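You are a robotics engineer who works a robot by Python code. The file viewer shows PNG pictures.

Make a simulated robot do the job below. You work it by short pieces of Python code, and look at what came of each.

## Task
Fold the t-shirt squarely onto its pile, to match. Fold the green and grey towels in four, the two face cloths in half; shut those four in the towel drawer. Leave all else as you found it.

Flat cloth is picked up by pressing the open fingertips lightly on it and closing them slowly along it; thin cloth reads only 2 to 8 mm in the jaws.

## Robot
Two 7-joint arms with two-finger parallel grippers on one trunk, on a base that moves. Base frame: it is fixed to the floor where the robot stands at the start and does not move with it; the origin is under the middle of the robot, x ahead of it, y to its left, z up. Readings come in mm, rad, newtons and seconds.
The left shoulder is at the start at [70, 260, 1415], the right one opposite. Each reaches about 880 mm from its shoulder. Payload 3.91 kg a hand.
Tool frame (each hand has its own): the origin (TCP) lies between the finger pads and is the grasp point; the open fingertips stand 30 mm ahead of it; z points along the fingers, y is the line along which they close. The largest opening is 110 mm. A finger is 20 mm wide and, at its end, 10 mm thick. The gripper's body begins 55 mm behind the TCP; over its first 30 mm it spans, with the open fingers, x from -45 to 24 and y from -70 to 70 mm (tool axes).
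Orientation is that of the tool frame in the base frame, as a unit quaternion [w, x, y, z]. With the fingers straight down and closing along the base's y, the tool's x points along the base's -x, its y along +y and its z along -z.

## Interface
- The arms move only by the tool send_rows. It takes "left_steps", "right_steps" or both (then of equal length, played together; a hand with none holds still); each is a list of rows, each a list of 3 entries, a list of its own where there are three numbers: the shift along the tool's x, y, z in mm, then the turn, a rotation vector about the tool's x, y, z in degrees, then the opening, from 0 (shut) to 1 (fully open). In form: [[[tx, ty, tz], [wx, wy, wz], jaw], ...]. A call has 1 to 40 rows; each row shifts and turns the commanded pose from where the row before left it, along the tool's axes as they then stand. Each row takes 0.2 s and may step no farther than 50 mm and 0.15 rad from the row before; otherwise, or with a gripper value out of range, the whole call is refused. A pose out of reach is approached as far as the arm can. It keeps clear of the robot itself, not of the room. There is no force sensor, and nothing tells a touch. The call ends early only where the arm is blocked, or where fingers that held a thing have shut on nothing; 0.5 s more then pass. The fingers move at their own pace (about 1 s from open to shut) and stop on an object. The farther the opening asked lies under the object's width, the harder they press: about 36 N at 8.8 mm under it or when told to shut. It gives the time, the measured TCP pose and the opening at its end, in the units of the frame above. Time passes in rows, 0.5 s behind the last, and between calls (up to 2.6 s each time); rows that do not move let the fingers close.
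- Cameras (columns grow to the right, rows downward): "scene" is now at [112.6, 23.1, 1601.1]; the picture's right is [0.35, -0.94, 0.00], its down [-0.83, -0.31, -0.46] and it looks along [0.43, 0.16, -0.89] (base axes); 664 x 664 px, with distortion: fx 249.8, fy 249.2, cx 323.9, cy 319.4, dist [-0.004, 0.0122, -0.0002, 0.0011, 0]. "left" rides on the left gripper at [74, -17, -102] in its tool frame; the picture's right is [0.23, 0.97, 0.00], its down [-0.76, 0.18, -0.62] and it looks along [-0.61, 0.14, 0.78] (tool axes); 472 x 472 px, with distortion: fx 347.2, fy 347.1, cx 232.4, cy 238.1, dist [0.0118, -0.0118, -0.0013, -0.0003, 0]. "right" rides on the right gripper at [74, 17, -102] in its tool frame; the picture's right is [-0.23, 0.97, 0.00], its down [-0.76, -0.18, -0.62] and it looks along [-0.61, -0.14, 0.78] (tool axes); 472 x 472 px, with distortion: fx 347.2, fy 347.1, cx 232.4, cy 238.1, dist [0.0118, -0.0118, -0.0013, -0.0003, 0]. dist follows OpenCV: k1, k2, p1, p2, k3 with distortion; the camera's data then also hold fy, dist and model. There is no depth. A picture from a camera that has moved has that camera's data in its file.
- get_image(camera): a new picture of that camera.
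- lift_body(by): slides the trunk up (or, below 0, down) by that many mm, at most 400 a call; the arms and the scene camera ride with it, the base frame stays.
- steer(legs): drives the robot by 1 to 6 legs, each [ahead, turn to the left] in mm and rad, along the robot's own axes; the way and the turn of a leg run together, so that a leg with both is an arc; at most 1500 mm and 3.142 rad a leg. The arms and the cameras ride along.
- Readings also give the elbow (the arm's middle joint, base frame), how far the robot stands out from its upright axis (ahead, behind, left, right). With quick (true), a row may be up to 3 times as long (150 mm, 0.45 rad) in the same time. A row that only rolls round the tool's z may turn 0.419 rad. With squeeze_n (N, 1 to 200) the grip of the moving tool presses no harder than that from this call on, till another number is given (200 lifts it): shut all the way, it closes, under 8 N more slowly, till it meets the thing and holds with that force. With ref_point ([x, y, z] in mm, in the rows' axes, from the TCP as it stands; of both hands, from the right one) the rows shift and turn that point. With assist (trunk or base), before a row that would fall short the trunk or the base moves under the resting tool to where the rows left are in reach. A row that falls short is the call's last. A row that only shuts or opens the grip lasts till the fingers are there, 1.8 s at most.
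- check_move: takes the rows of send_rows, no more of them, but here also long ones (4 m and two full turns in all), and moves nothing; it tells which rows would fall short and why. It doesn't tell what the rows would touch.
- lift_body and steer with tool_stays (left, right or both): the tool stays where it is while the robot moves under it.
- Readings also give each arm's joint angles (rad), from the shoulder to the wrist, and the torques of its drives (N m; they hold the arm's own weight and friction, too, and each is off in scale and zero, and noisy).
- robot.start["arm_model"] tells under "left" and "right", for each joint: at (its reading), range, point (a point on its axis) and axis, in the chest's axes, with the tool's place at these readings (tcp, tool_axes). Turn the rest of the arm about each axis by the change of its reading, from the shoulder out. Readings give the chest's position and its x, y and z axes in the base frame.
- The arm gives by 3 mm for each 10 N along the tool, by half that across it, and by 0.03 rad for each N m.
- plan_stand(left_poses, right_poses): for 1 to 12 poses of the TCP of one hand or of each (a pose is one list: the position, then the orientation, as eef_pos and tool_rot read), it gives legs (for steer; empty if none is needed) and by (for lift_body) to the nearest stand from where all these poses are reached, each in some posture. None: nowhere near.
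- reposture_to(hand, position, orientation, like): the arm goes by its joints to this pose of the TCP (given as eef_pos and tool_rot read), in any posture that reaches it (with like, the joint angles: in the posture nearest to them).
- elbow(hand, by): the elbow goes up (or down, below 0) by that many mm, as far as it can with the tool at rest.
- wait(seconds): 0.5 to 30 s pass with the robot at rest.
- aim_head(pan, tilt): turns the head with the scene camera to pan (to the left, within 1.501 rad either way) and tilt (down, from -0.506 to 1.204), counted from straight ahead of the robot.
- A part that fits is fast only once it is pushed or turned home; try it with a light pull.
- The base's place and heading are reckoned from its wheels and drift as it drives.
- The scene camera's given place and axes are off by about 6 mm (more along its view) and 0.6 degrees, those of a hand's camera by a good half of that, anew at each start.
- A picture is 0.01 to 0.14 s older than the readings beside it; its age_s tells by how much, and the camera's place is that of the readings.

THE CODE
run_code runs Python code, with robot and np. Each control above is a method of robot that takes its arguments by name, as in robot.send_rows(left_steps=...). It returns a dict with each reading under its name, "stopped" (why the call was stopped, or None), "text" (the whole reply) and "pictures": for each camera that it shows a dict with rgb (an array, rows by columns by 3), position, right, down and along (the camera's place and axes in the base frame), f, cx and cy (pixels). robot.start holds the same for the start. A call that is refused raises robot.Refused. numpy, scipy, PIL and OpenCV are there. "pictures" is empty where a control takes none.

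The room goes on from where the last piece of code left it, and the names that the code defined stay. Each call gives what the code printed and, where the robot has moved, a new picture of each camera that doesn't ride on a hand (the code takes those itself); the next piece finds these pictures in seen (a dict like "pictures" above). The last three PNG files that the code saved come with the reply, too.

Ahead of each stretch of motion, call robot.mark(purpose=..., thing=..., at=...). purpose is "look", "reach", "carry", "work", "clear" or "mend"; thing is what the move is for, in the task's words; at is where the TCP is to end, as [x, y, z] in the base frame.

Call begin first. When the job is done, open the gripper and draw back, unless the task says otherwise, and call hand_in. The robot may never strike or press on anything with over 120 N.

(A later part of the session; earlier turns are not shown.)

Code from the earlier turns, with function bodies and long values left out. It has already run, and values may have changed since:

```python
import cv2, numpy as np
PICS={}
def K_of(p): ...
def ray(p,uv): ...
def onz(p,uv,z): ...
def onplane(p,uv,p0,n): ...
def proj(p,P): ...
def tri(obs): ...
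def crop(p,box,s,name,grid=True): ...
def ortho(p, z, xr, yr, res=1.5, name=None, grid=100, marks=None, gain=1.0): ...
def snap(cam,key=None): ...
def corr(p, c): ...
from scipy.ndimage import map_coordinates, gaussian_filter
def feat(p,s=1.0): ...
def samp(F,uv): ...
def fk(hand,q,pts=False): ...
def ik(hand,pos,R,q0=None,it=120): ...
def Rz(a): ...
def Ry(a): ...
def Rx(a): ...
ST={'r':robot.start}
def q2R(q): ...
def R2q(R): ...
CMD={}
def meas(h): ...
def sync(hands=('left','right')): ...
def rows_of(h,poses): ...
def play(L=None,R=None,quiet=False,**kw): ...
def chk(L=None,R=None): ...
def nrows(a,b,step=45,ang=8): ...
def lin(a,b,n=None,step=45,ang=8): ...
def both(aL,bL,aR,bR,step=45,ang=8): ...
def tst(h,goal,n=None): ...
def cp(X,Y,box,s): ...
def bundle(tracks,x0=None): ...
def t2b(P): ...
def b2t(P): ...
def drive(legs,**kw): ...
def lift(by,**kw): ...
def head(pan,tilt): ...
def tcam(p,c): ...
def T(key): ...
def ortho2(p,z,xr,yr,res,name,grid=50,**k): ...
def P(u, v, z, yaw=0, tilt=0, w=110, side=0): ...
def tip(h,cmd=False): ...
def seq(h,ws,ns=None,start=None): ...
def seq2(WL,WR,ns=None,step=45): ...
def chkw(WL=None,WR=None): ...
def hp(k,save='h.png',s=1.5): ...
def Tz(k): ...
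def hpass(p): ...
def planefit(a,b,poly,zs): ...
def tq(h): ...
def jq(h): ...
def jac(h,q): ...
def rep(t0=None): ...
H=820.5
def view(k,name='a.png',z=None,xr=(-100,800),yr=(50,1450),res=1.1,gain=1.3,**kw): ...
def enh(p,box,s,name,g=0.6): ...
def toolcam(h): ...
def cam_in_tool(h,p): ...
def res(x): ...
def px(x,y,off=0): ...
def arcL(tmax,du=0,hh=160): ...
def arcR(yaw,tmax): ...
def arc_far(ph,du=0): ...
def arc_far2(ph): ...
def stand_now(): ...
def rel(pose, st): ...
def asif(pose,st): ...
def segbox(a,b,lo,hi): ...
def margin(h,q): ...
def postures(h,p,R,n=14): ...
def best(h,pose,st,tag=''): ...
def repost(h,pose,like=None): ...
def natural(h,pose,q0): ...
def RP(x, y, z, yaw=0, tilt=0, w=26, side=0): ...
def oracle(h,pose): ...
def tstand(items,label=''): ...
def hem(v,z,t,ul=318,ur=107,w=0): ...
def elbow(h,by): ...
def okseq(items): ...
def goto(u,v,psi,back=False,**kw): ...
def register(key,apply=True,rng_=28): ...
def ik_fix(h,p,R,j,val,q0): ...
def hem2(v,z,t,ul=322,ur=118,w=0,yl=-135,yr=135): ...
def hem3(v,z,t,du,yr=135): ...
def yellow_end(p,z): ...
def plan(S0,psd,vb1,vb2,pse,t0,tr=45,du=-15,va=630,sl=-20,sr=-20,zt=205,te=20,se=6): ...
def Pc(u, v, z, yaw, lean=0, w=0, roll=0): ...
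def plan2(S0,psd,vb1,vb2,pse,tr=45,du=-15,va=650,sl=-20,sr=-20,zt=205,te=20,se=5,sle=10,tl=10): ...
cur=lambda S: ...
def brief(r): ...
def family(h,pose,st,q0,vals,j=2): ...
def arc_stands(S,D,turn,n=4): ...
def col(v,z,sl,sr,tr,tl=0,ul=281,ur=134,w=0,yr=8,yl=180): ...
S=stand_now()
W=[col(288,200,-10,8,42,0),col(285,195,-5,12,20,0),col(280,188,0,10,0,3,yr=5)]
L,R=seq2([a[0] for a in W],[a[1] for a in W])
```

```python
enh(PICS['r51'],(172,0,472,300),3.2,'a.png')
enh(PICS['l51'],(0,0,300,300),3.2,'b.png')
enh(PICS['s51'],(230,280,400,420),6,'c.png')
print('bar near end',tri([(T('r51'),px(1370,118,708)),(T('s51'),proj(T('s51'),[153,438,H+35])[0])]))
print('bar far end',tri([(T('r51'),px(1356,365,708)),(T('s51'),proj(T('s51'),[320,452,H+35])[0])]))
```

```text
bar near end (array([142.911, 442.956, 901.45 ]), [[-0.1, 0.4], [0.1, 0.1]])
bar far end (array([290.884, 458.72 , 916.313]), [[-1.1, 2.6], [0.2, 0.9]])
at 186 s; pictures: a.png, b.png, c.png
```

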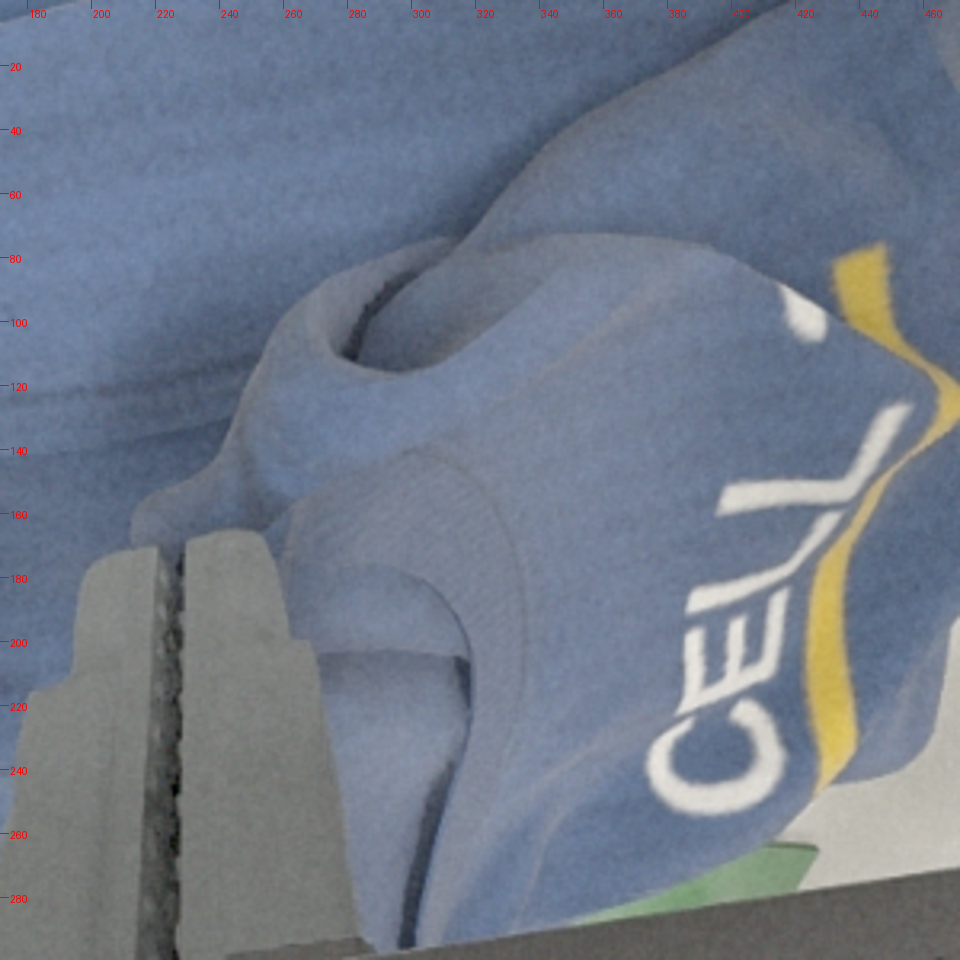

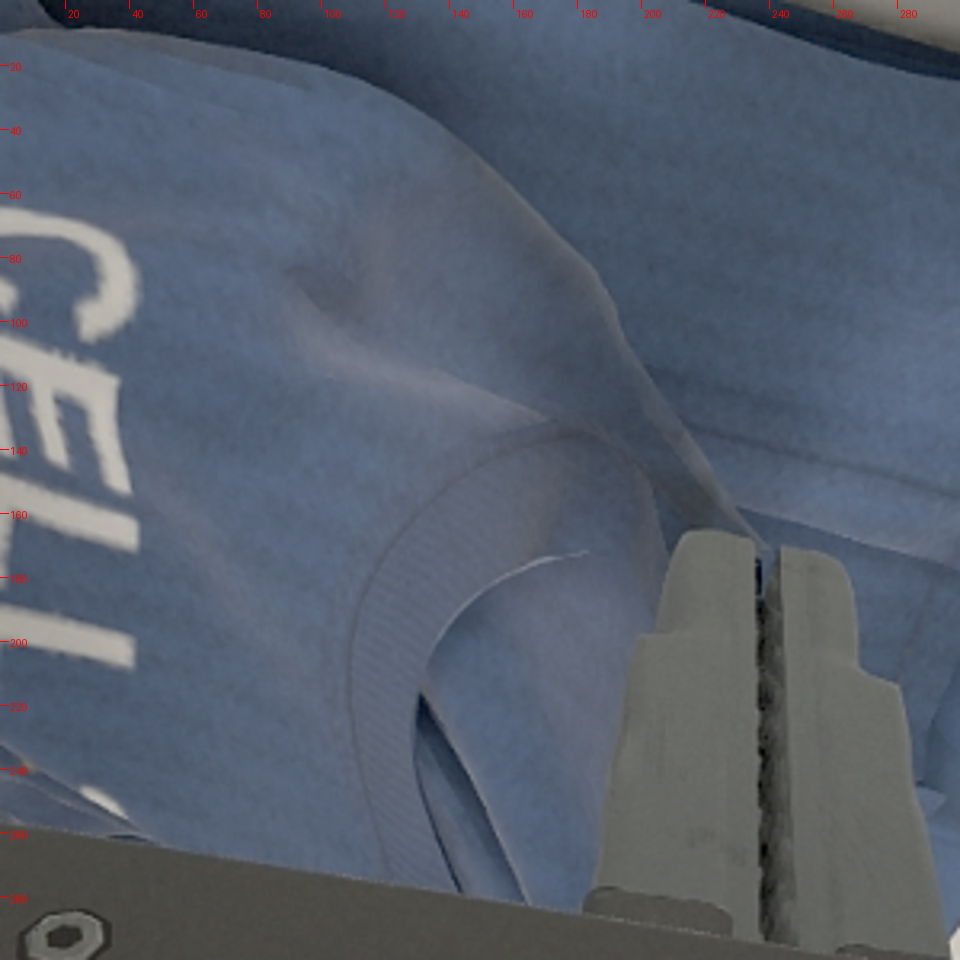

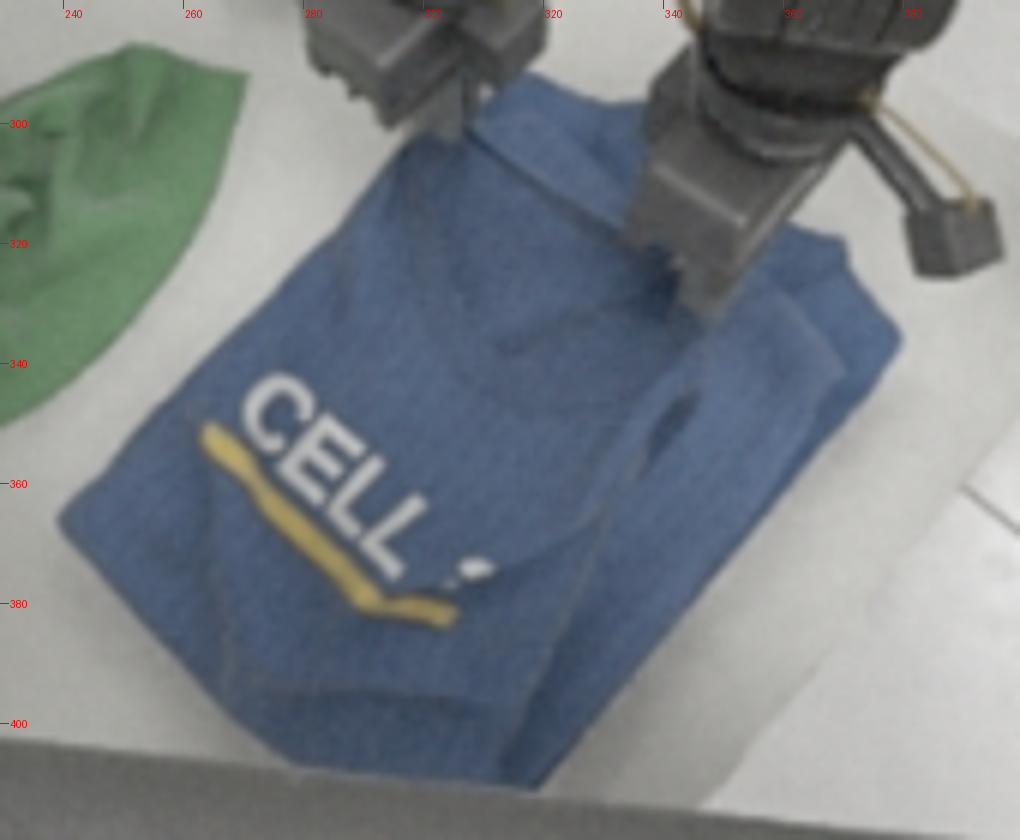

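```python
W=[col(250,150,2,12,-4,6,yr=5,ur=131,ul=280),col(220,112,4,14,-6,6,yr=5,ur=130,ul=280),col(196,84,6,16,-6,6,yr=5,ur=130,ul=280),col(182,66,7,18,-6,6,yr=5,ur=131,ul=281)]
L,R=seq2([a[0] for a in W],[a[1] for a in W],[2,2,2,2])
t=chk(L,R)['text']
if 'short' in t:
    W=[col(250,150,2,12,0,4,yr=5,ur=131,ul=280),col(220,112,4,12,0,4,yr=5,ur=130,ul=280),col(196,84,5,12,0,4,yr=5,ur=130,ul=280),col(182,66,5,12,0,4,yr=5,ur=131,ul=281)]
    L,R=seq2([a[0] for a in W],[a[1] for a in W],[2,2,2,2]); t=chk(L,R)['text']
if 'short' not in t:
    play(L,R); hp('52','a.png'); view('52','b.png',z=H+45,yr=(0,700),xr=(-50,500),res=0.55)
```

```text
every row is in reach
t=189.0 stopped=None
 left: pos [531.2, -1027.8, 917.5] err [-1.2, 0.8, 1.4] w 1.8 elbow [565.0, -850.0, 1284.0] q [1.237, -0.279, -2.075, 0.55, -1.225, 0.098, 0.307]
 right: pos [390.1, -1003.8, 915.6] err [0.1, -0.5, 0.7] w 2.2 elbow [214.0, -1018.0, 1315.0] q [1.353, 0.061, -2.192, 1.152, -0.929, 0.365, 1.728]
 base [303.8, -517.1, -1.217] chest z 1415.2 out [620.0, 280.0, 330.0, 340.0]
 ** left joints allow a turn about the tool's z of : [0.0, -3.142]
 ** right joints allow a turn about the tool's z of : [0.175, -4.887]
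at 189 s; pictures: scene, a.png, b.png
```

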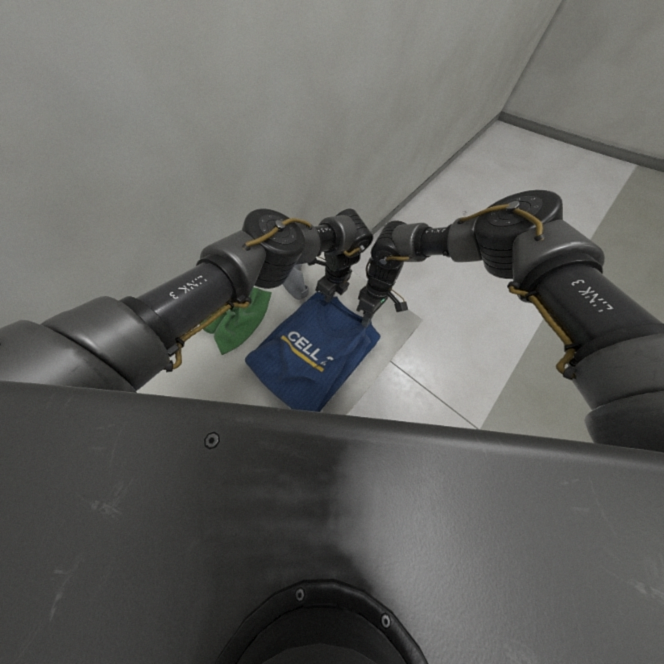

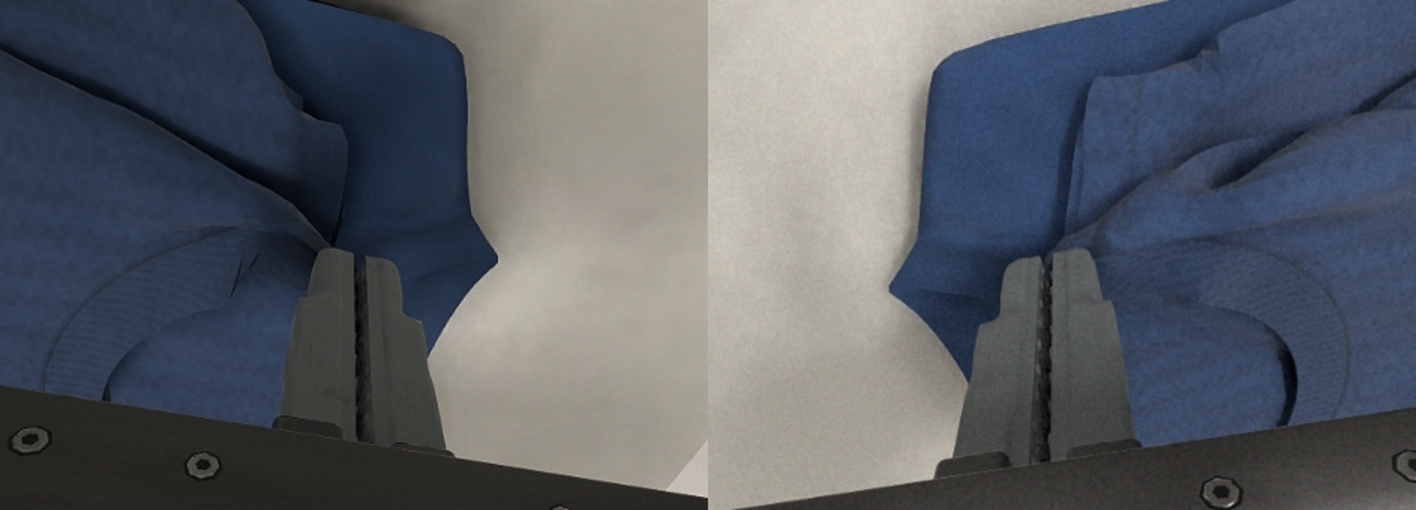

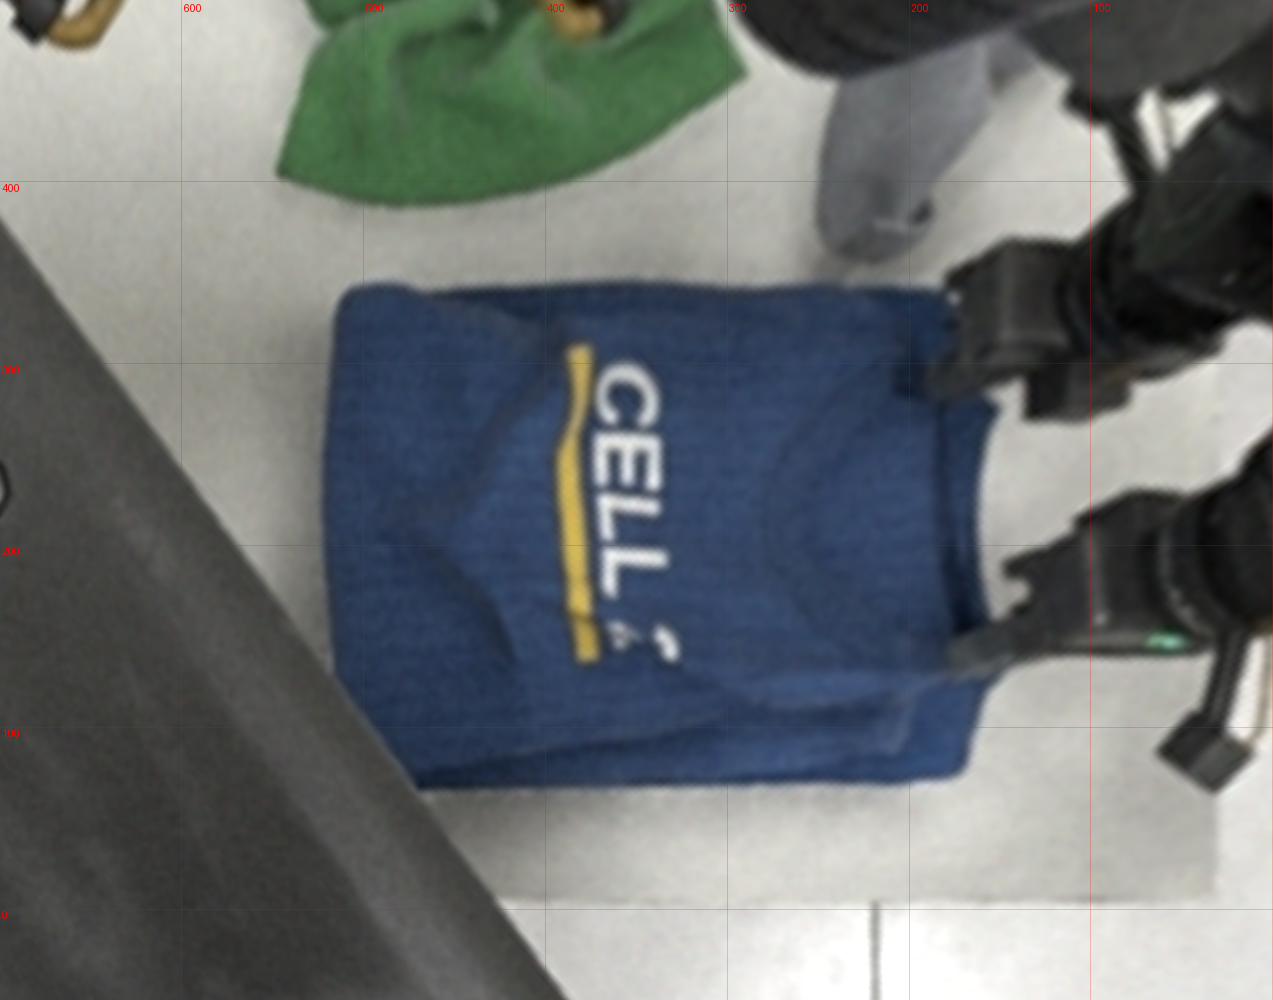

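```python
ok=False
for sl,tl in ((3,8),(-3,10),(-8,12)):
    W=[col(165,62,sl+1,16,-4,tl,yr=5,ur=130,ul=281),col(154,54,sl,16,-4,tl,yr=5,ur=130,ul=281)]
    W2=[col(150,55,sl-1,16,-4,tl,yr=5,ur=130,ul=281,w=16),col(140,85,sl-4,14,0,tl+2,yr=5,ur=130,ul=283,w=24),col(150,135,sl-8,8,6,tl+2,yr=5,ur=115,ul=295,w=30)]
    L,R=seq2([a[0] for a in W+W2],[a[1] for a in W+W2],[2,2,2,2,2])
    if 'short' not in chk(L,R)['text']: ok=True;break
if ok:
    play(L[:4],R[:4],quiet=True); rep(); view('53','c.png',z=H+45,yr=(0,700),xr=(-50,500),res=0.55); hp('53','a.png')
```

```text
every row is in reach
left cmd [281.  157.  874.5] err [-1.3  0.1  1.5] w 1.8 tq [25.34 -3.89  2.22  4.79  0.3  -0.65  0.03]
right cmd [130.  149.  874.5] err [ 0.2 -0.2  0.1] w 2.2 tq [30.52  0.39  4.89 -0.16 -0.8   0.15  0.  ]
at 193 s; pictures: scene, c.png, a.png
```

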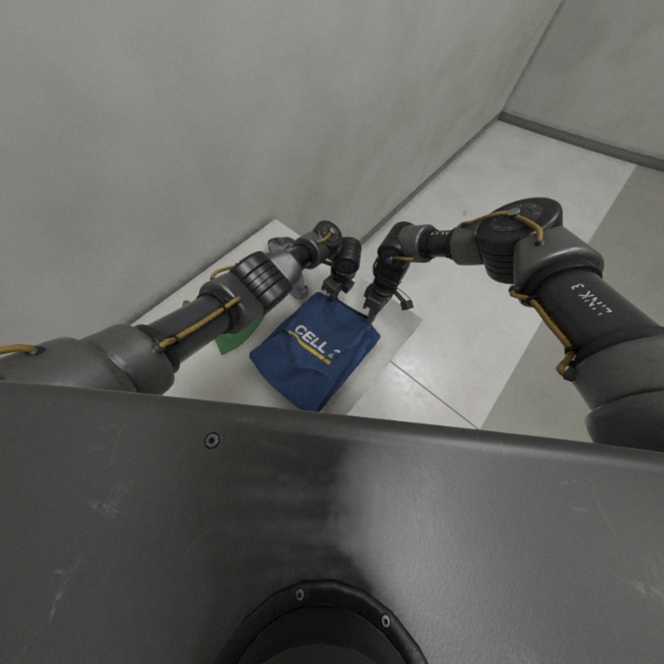

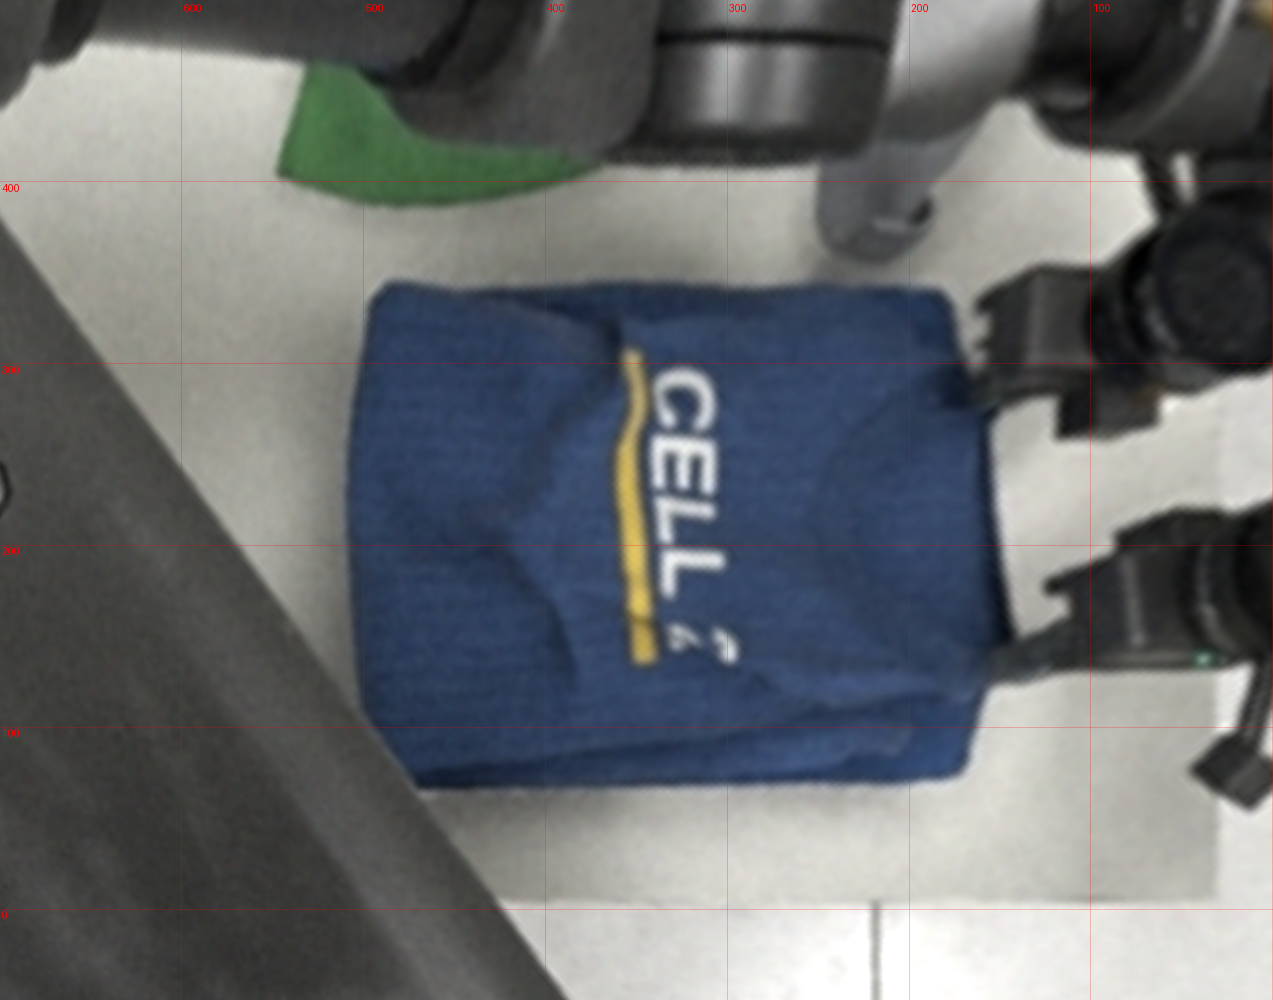

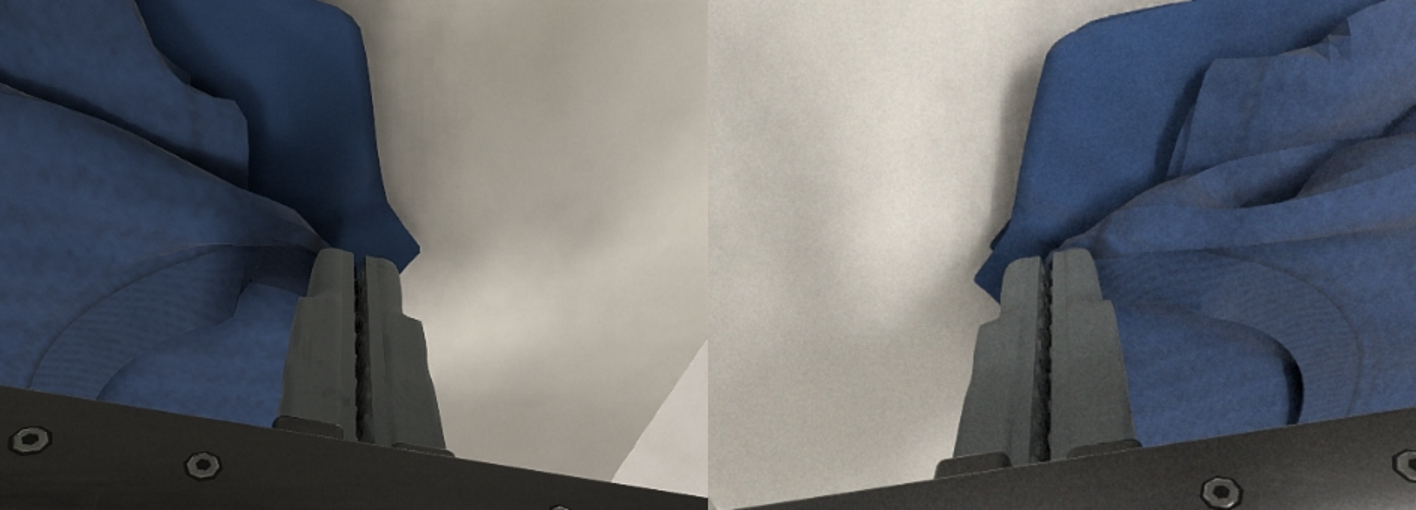

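```python
robot.mark(purpose='clear',thing='t-shirt',at=L[-1][0].tolist())
play(L[4:],R[4:]); view('54','c.png',z=H+45,yr=(0,700),xr=(-50,500),res=0.55); hp('54','a.png')
```

```text
t=195.0 stopped=None
 left: pos [535.9, -1055.6, 986.9] err [-1.1, 0.9, 2.0] w 30.2 elbow [587.0, -788.0, 1176.0] q [0.785, -0.211, -0.3, 0.904, -1.457, -1.648, -0.389]
 right: pos [361.0, -1023.3, 985.1] err [-0.6, 0.0, 0.1] w 29.9 elbow [122.0, -1050.0, 1367.0] q [1.478, 0.325, -2.068, 1.62, -0.899, -0.012, 1.808]
 base [303.8, -517.1, -1.217] chest z 1415.3 out [630.0, 280.0, 330.0, 430.0]
 ** left joints allow a turn about the tool's z of : [2.618, -5.585]
 ** right joints allow a turn about the tool's z of : [1.396, -5.061]
at 195 s; pictures: scene, c.png, a.png
```

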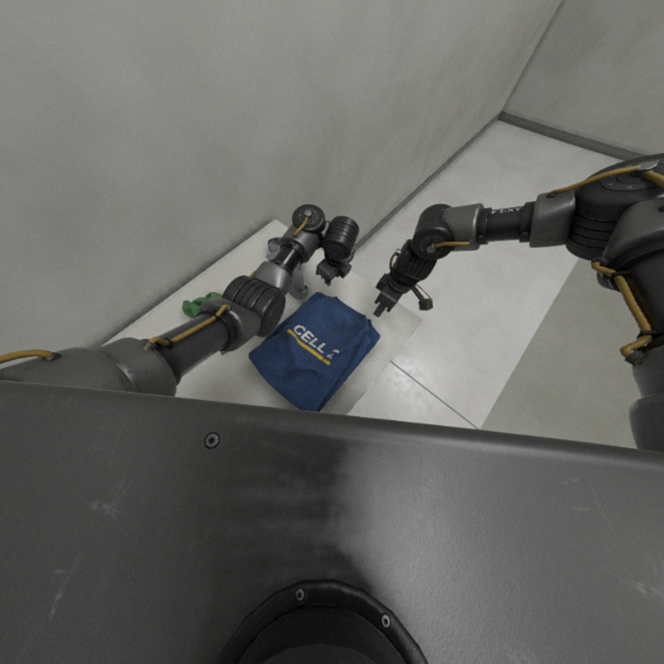

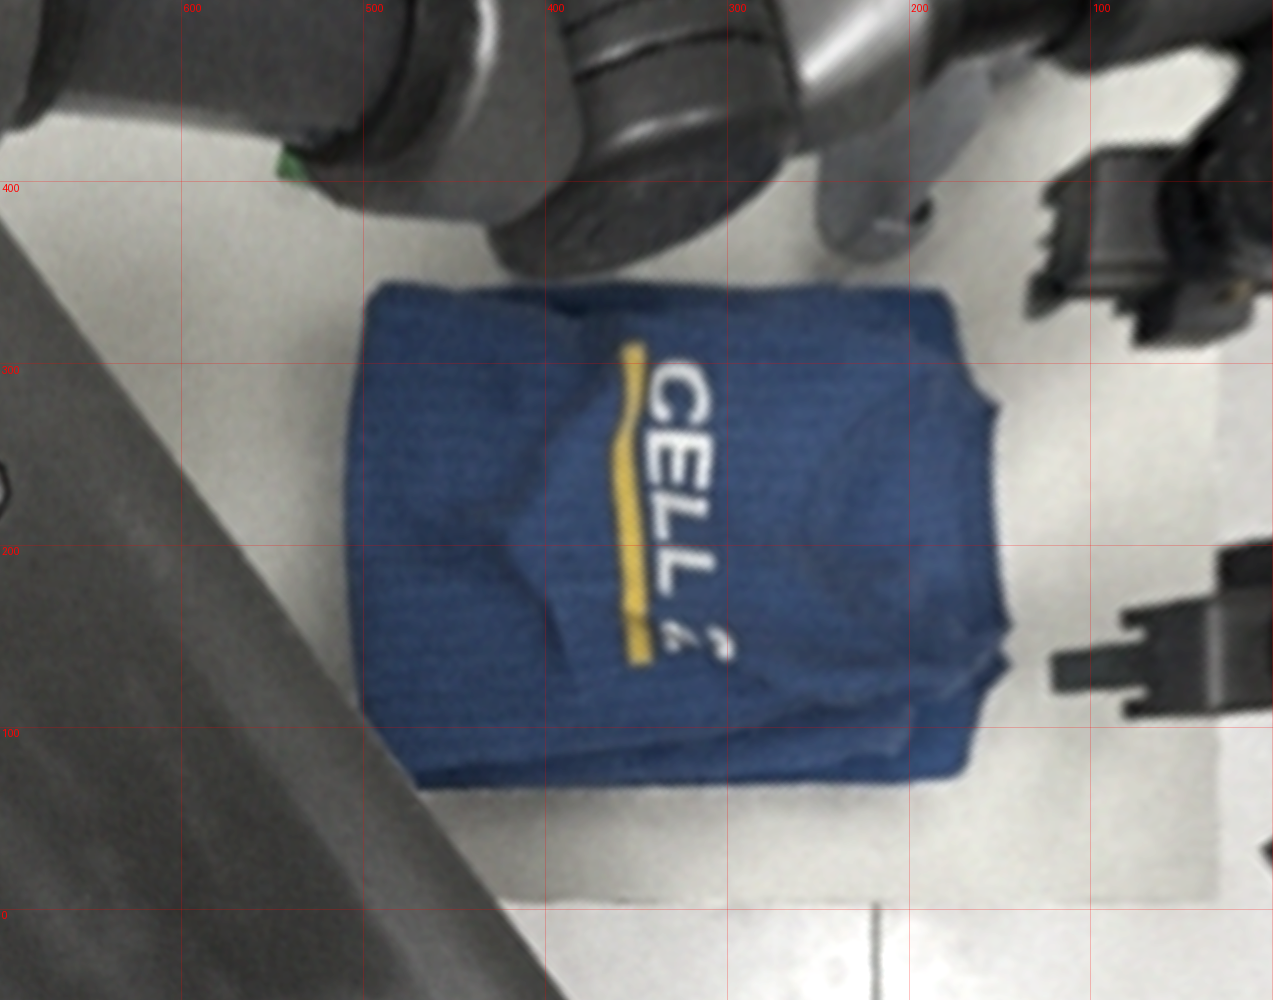

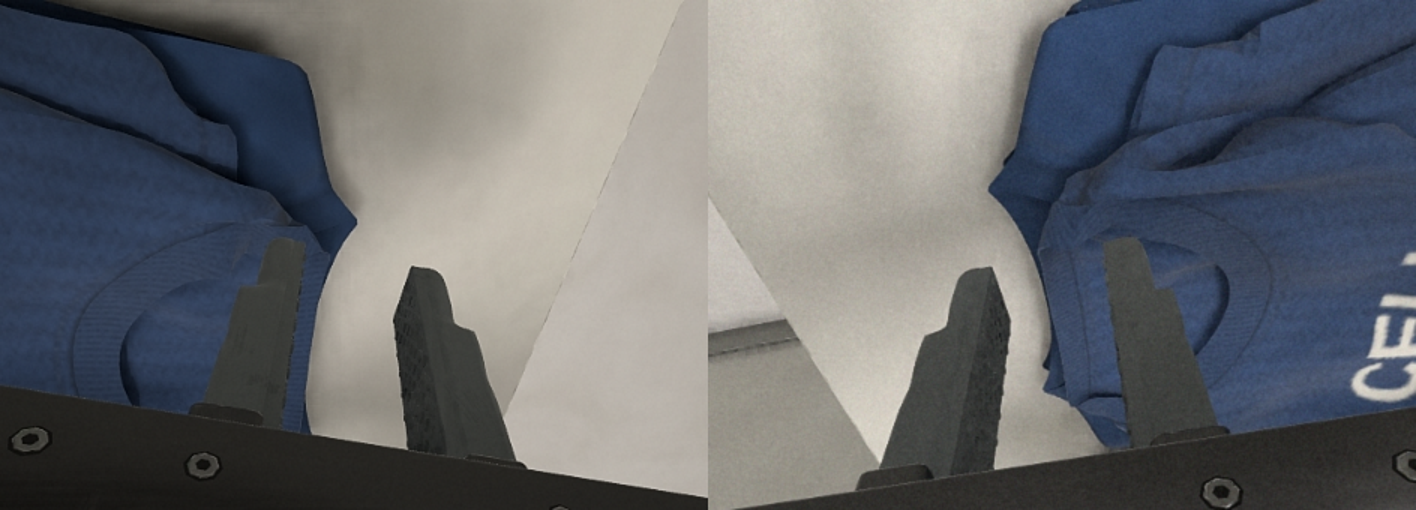

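```python
def hmap(a,b,xr,yr,zs,res=2,win=6,hpa=(0.7,6)):
    def f(p):
        g=np.log(p['rgb'].astype(float).mean(2)+8); return g
    best=None
    xs=np.arange(xr[1],xr[0],-res); ys=np.arange(yr[1],yr[0],-res); X,Y=np.meshgrid(xs,ys,indexing='ij'); S=[]
    fa,fb=f(a).astype(np.float32),f(b).astype(np.float32)
    for z in zs:
        Pw=np.stack([X.ravel(),Y.ravel(),np.full(X.size,z)],1); I=[]
        for p,ff in ((a,fa),(b,fb)):
            uv=proj(p,Pw).astype(np.float32); im=cv2.remap(ff,uv[:,0].reshape(X.shape),uv[:,1].reshape(X.shape),cv2.INTER_LINEAR)
            I.append(gaussian_filter(im,hpa[0])-gaussian_filter(im,hpa[1]))
        g=lambda x:gaussian_filter(x,win)
        S.append(g(I[0]*I[1])/np.sqrt(g(I[0]**2)*g(I[1]**2)+1e-9))
    S=np.array(S); return xs,ys,np.array(zs)[S.argmax(0)],S.max(0)
xs,ys,Z,Sc=hmap(T('r54'),T('s54'),(60,350),(140,360),np.arange(840,930,2.),win=8,hpa=(1.5,8))
for i in range(5,len(xs),12): print(int(xs[i]),[ (int(Z[i,j]) if Sc[i,j]>0.55 else None) for j in range(5,len(ys),12)])
print([int(ys[j]) for j in range(5,len(ys),12)])
ortho(T('r54'),872,(40,380),(110,380),res=0.4,name='a.png',grid=50,gain=1.7)
ortho(T('l54'),872,(40,380),(110,380),res=0.4,name='b.png',grid=50,gain=1.9)
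```

```text
340 [None, None, None, None, None, None, 842, 840, 840]
316 [None, None, 888, None, None, None, None, 846, 840]
292 [None, None, 888, None, None, None, None, None, 840]
268 [None, None, 890, None, None, None, None, None, None]
244 [None, None, None, None, None, None, None, None, None]
220 [None, None, None, None, None, 872, None, None, None]
196 [None, None, None, None, None, None, None, 902, 846]
172 [840, None, None, None, None, None, None, None, 906]
148 [None, None, None, None, None, None, None, None, None]
124 [None, None, None, None, None, None, None, None, None]
100 [None, None, None, None, None, None, None, None, None]
76 [None, None, None, None, None, None, None, None, None]
[350, 326, 302, 278, 254, 230, 206, 182, 158]
at 195 s; pictures: a.png, b.png
```

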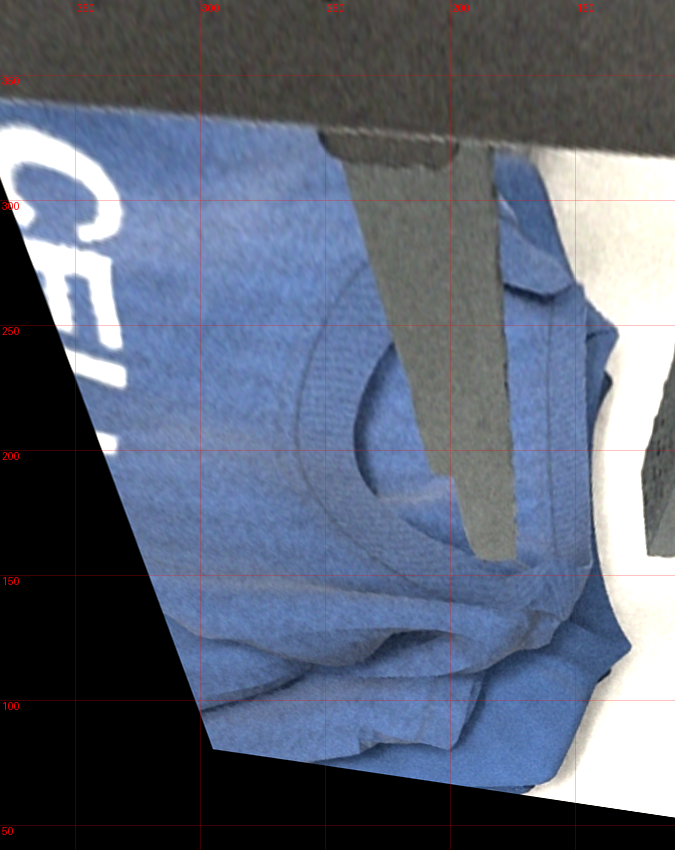

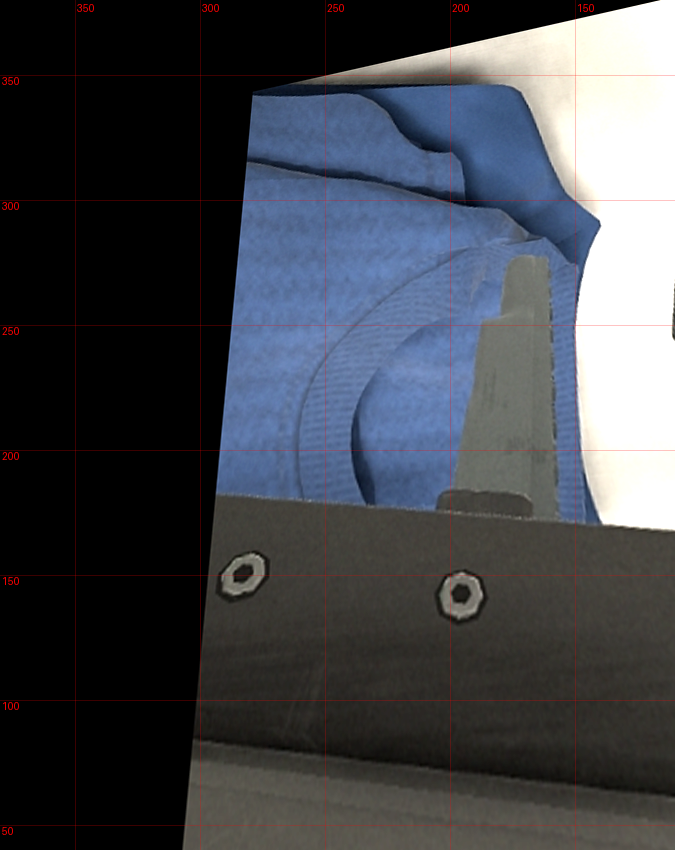

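```python
WR=[P(170,290,H+140,0,8,70,8),P(205,355,H+115,0,8,70,6)]
WL=[P(340,170,H+145,170,12,40,-8),P(400,260,H+150,160,12,40,-8)]
L,R=seq2(WL,WR)
if 'short' not in chk(L,R)['text']:
    robot.mark(purpose='work',thing='t-shirt',at=P(205,360,875)[0].tolist())
    play(L,R); hp('55','a.png'); PICS['s55']=snap('scene')
    xs,ys,Z,Sc=hmap(T('r55'),T('s54'),(90,330),(270,470),np.arange(850,930,1.5),win=7,hpa=(1.2,8))
    for i in range(5,len(xs),12): print(int(xs[i]),[ (int(Z[i,j]) if Sc[i,j]>0.55 else None) for j in range(5,len(ys),10)])
    print([int(ys[j]) for j in range(5,len(ys),10)])
```

```text
every row is in reach
t=198.8 stopped=None
 left: pos [666.6, -979.1, 1001.0] err [0.4, 0.6, 1.4] w 41.0 elbow [610.0, -658.0, 1074.0] q [0.375, -0.042, -0.148, 1.669, -0.417, -1.843, -2.014]
 right: pos [503.5, -843.1, 965.0] err [-0.1, 0.6, -0.0] w 70.2 elbow [285.0, -984.0, 1323.0] q [1.356, -0.14, -2.019, 1.632, -0.983, -0.26, 2.342]
 base [303.8, -517.1, -1.217] chest z 1414.5 out [600.0, 280.0, 320.0, 320.0]
 ** left joints allow a turn about the tool's z of : [1.222, -1.571]
 ** right joints allow a turn about the tool's z of : [0.873, -5.585]
320 [None, None, None, None, None, None, None, None, None, None]
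296 [None, None, 862, 862, 881, 895, 896, 895, None, None]
272 [None, 856, 862, None, None, 896, 898, 898, None, 850]
248 [None, 850, 851, None, None, 892, 895, 895, 892, 854]
224 [None, None, None, None, None, 884, 889, 890, 884, 878]
200 [None, None, None, None, None, 890, 890, 890, 890, None]
176 [None, None, None, None, None, None, 893, 892, None, None]
152 [None, None, None, None, None, None, None, None, None, None]
128 [None, None, None, None, None, None, None, 901, None, None]
104 [None, None, None, None, None, None, 929, 919, None, None]
[460, 440, 420, 400, 380, 360, 340, 320, 300, 280]
at 199 s; pictures: scene, a.png
```

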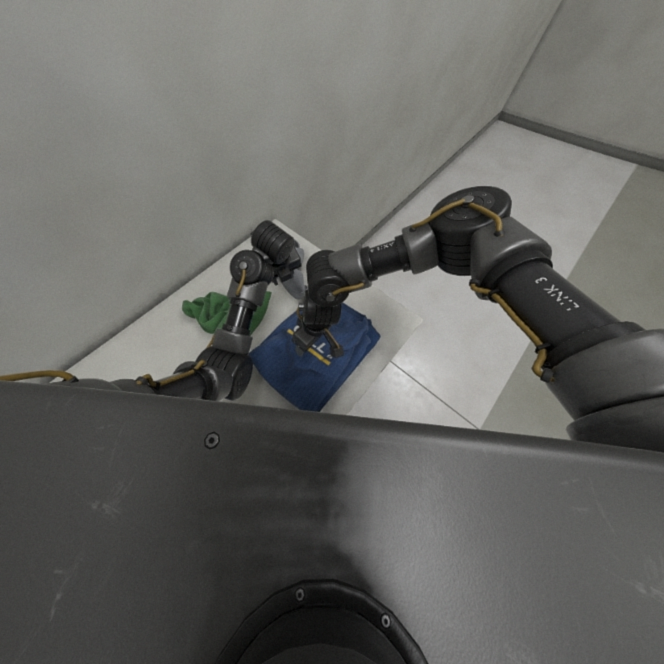

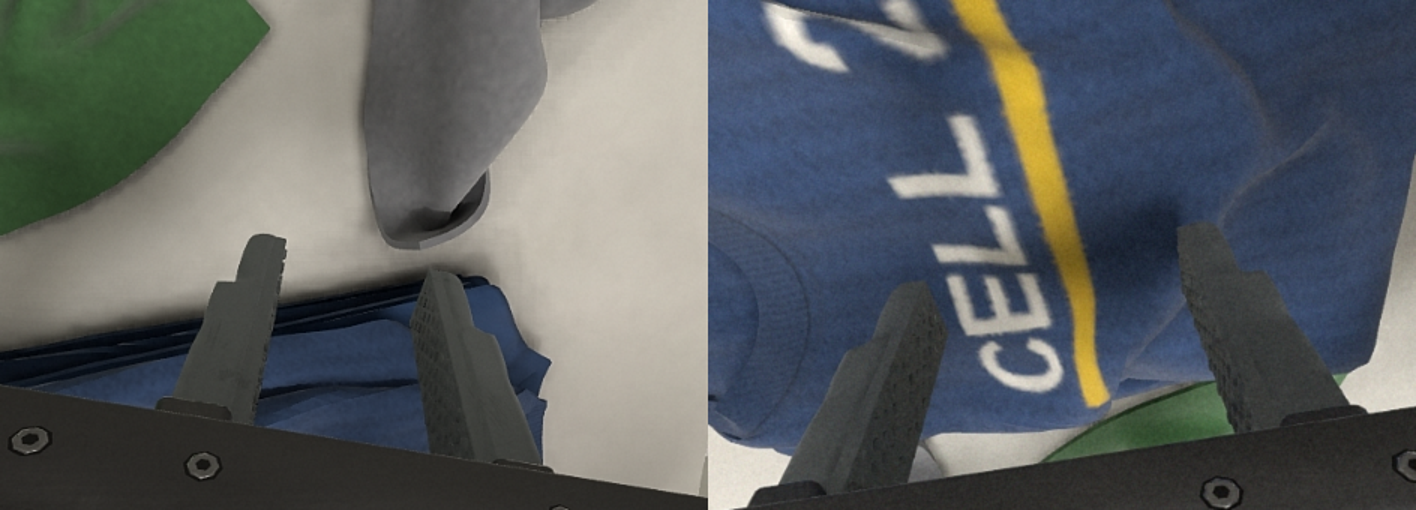

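```python
def press(h,mk,z0,zmin,step=6,lim=2.5):
    z=z0
    while True:
        X=seq(h,[mk(z)])
        play(X if h=='left' else None,X if h=='right' else None,quiet=True)
        e=(tip(h)-tip(h,True))[2]; print('z',z,'err',round(e,1))
        if e>lim or z<=zmin: return z
        z=max(zmin,z-step)
mk=lambda z:P(262,345,z,0,0,30,2)
R=seq('right',[mk(915),mk(868)])
if 'short' not in chk(None,R)['text']:
    play(None,seq('right',[mk(912)]),quiet=True)
    press('right',mk,880,866,5)
    play(None,seq('right',[mk(905),P(205,355,H+115,0,8,70,6)]),quiet=True)
    hp('56','a.png'); PICS['s56']=snap('scene')
    for z in (870,880,890,900): pass
    print('C end of bar before',onz(T('r55'),[px(1100,404,708)],895))
```

```text
every row is in reach
z 880 err 0.3
z 875 err 0.9
z 870 err 1.7
z 866 err 4.0
C end of bar before [[312.453 359.593 895.   ]]
at 205 s; pictures: scene, a.png
```

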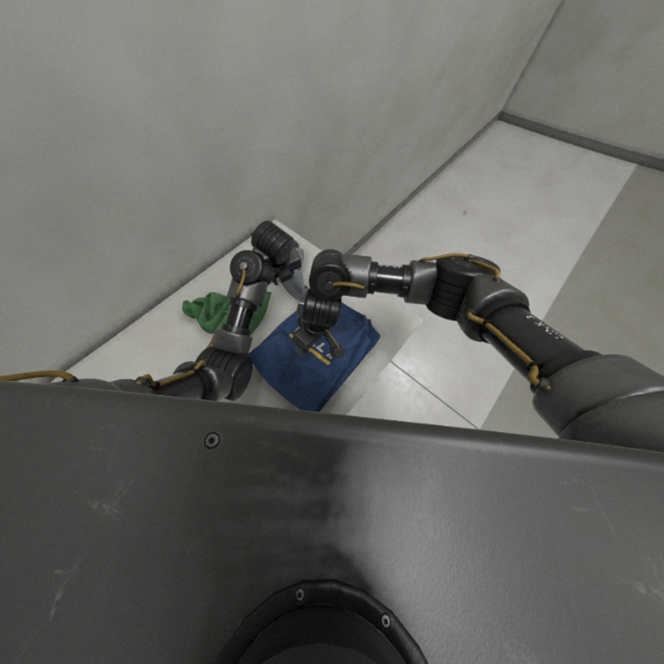

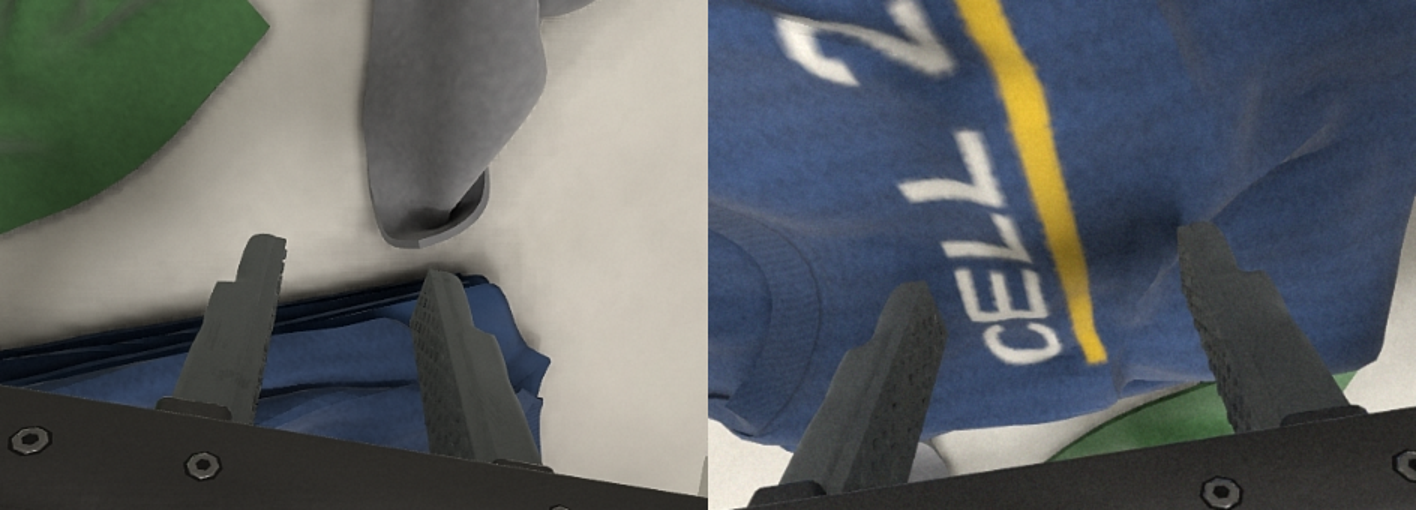

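```python
for (u,v,w) in ((205,390,34),(165,335,40),(225,275,40)):
    mk=lambda z:P(u,v,z,0,0,w,2)
    R=seq('right',[mk(908),mk(874)])
    if 'short' in chk(None,R)['text']: break
    play(None,R,quiet=True); e=(tip('right')-tip('right',True))[2]; print((u,v),'err',round(e,1))
    if e<1.5: press('right',mk,868,868)
    play(None,seq('right',[mk(905)]),quiet=True)
play(None,seq('right',[P(170,350,H+150,0,8,60,6)]),quiet=True)
hp('57','a.png'); PICS['s57']=snap('scene'); brief(ST['r'])
```

```text
every row is in reach
(205, 390) err 1.3
z 868 err 4.4
every row is in reach
(165, 335) err 1.6
every row is in reach
(225, 275) err 0.0
z 868 err -0.1
t=213.1 stopped=None
 left: pos [666.7, -978.7, 1001.1] err [0.5, 1.0, 1.5] w 41.0 elbow [610.0, -658.0, 1075.0] q [0.375, -0.042, -0.148, 1.669, -0.417, -1.841, -2.012]
 right: pos [468.2, -839.2, 1000.0] err [-0.3, -0.0, -0.0] w 60.5 elbow [245.0, -1001.0, 1304.0] q [1.292, -0.021, -1.81, 1.817, -1.234, -0.367, 2.407]
 base [303.8, -517.1, -1.217] chest z 1415.0 out [600.0, 280.0, 320.0, 320.0]
 ** right joints allow a turn about the tool's z of : [0.524, -5.585]
at 213 s; pictures: scene, a.png
```

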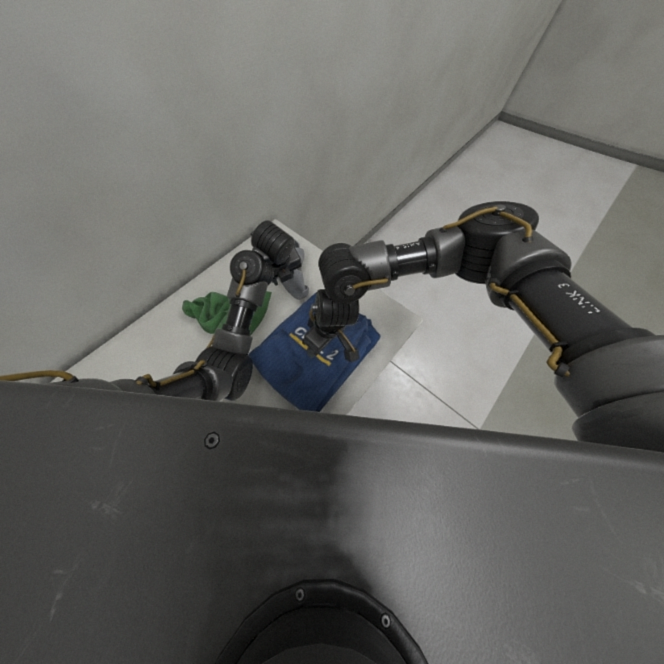

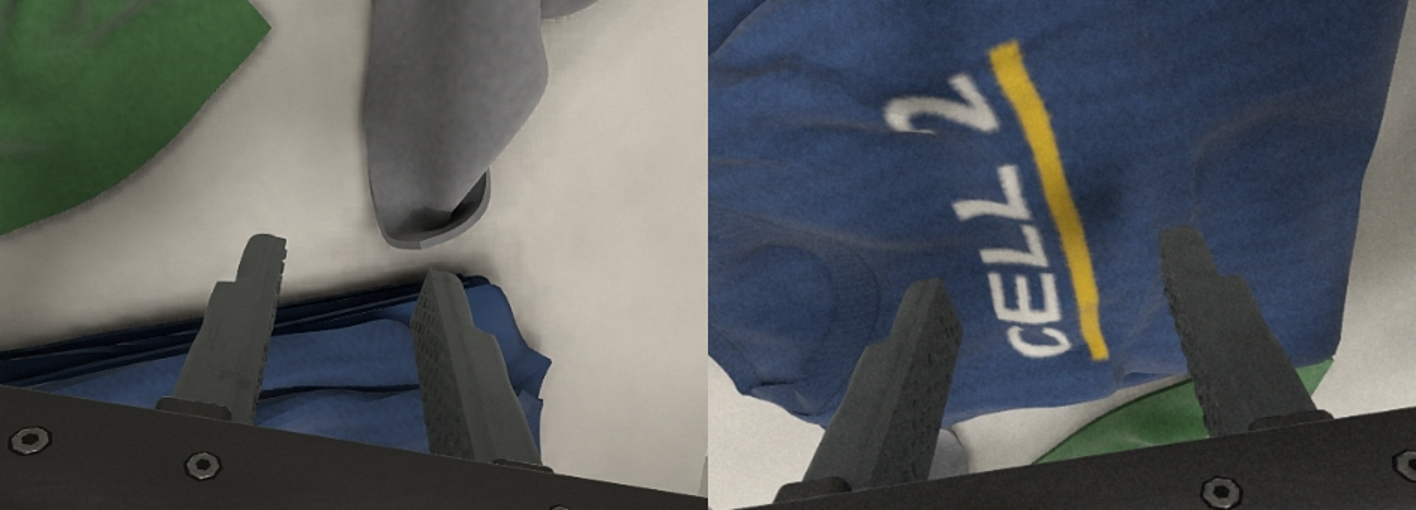

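```python
import inspect
print(stand_now())
rep()
PICS['s58']=snap('scene')
from PIL import Image
Image.fromarray(PICS['s58']['rgb']).resize((1328,1328),Image.LANCZOS).save('s58.png')
```

```text
(np.float64(-78.81601413289009), np.float64(613.3071766325721), np.float64(-54.258759014823724), 1415.0)
left cmd [400.  260.  970.5] err [0.4 1.  1.6] w 41.0 tq [18.23 -1.96  0.02  6.88  0.3  -0.04  0.03]
right cmd [170.  350.  970.5] err [-0.3 -0.2 -0. ] w 60.5 tq [24.64 -1.59  9.63  2.47  0.25 -0.02 -0.06]
at 213 s; pictures: s58.png
```

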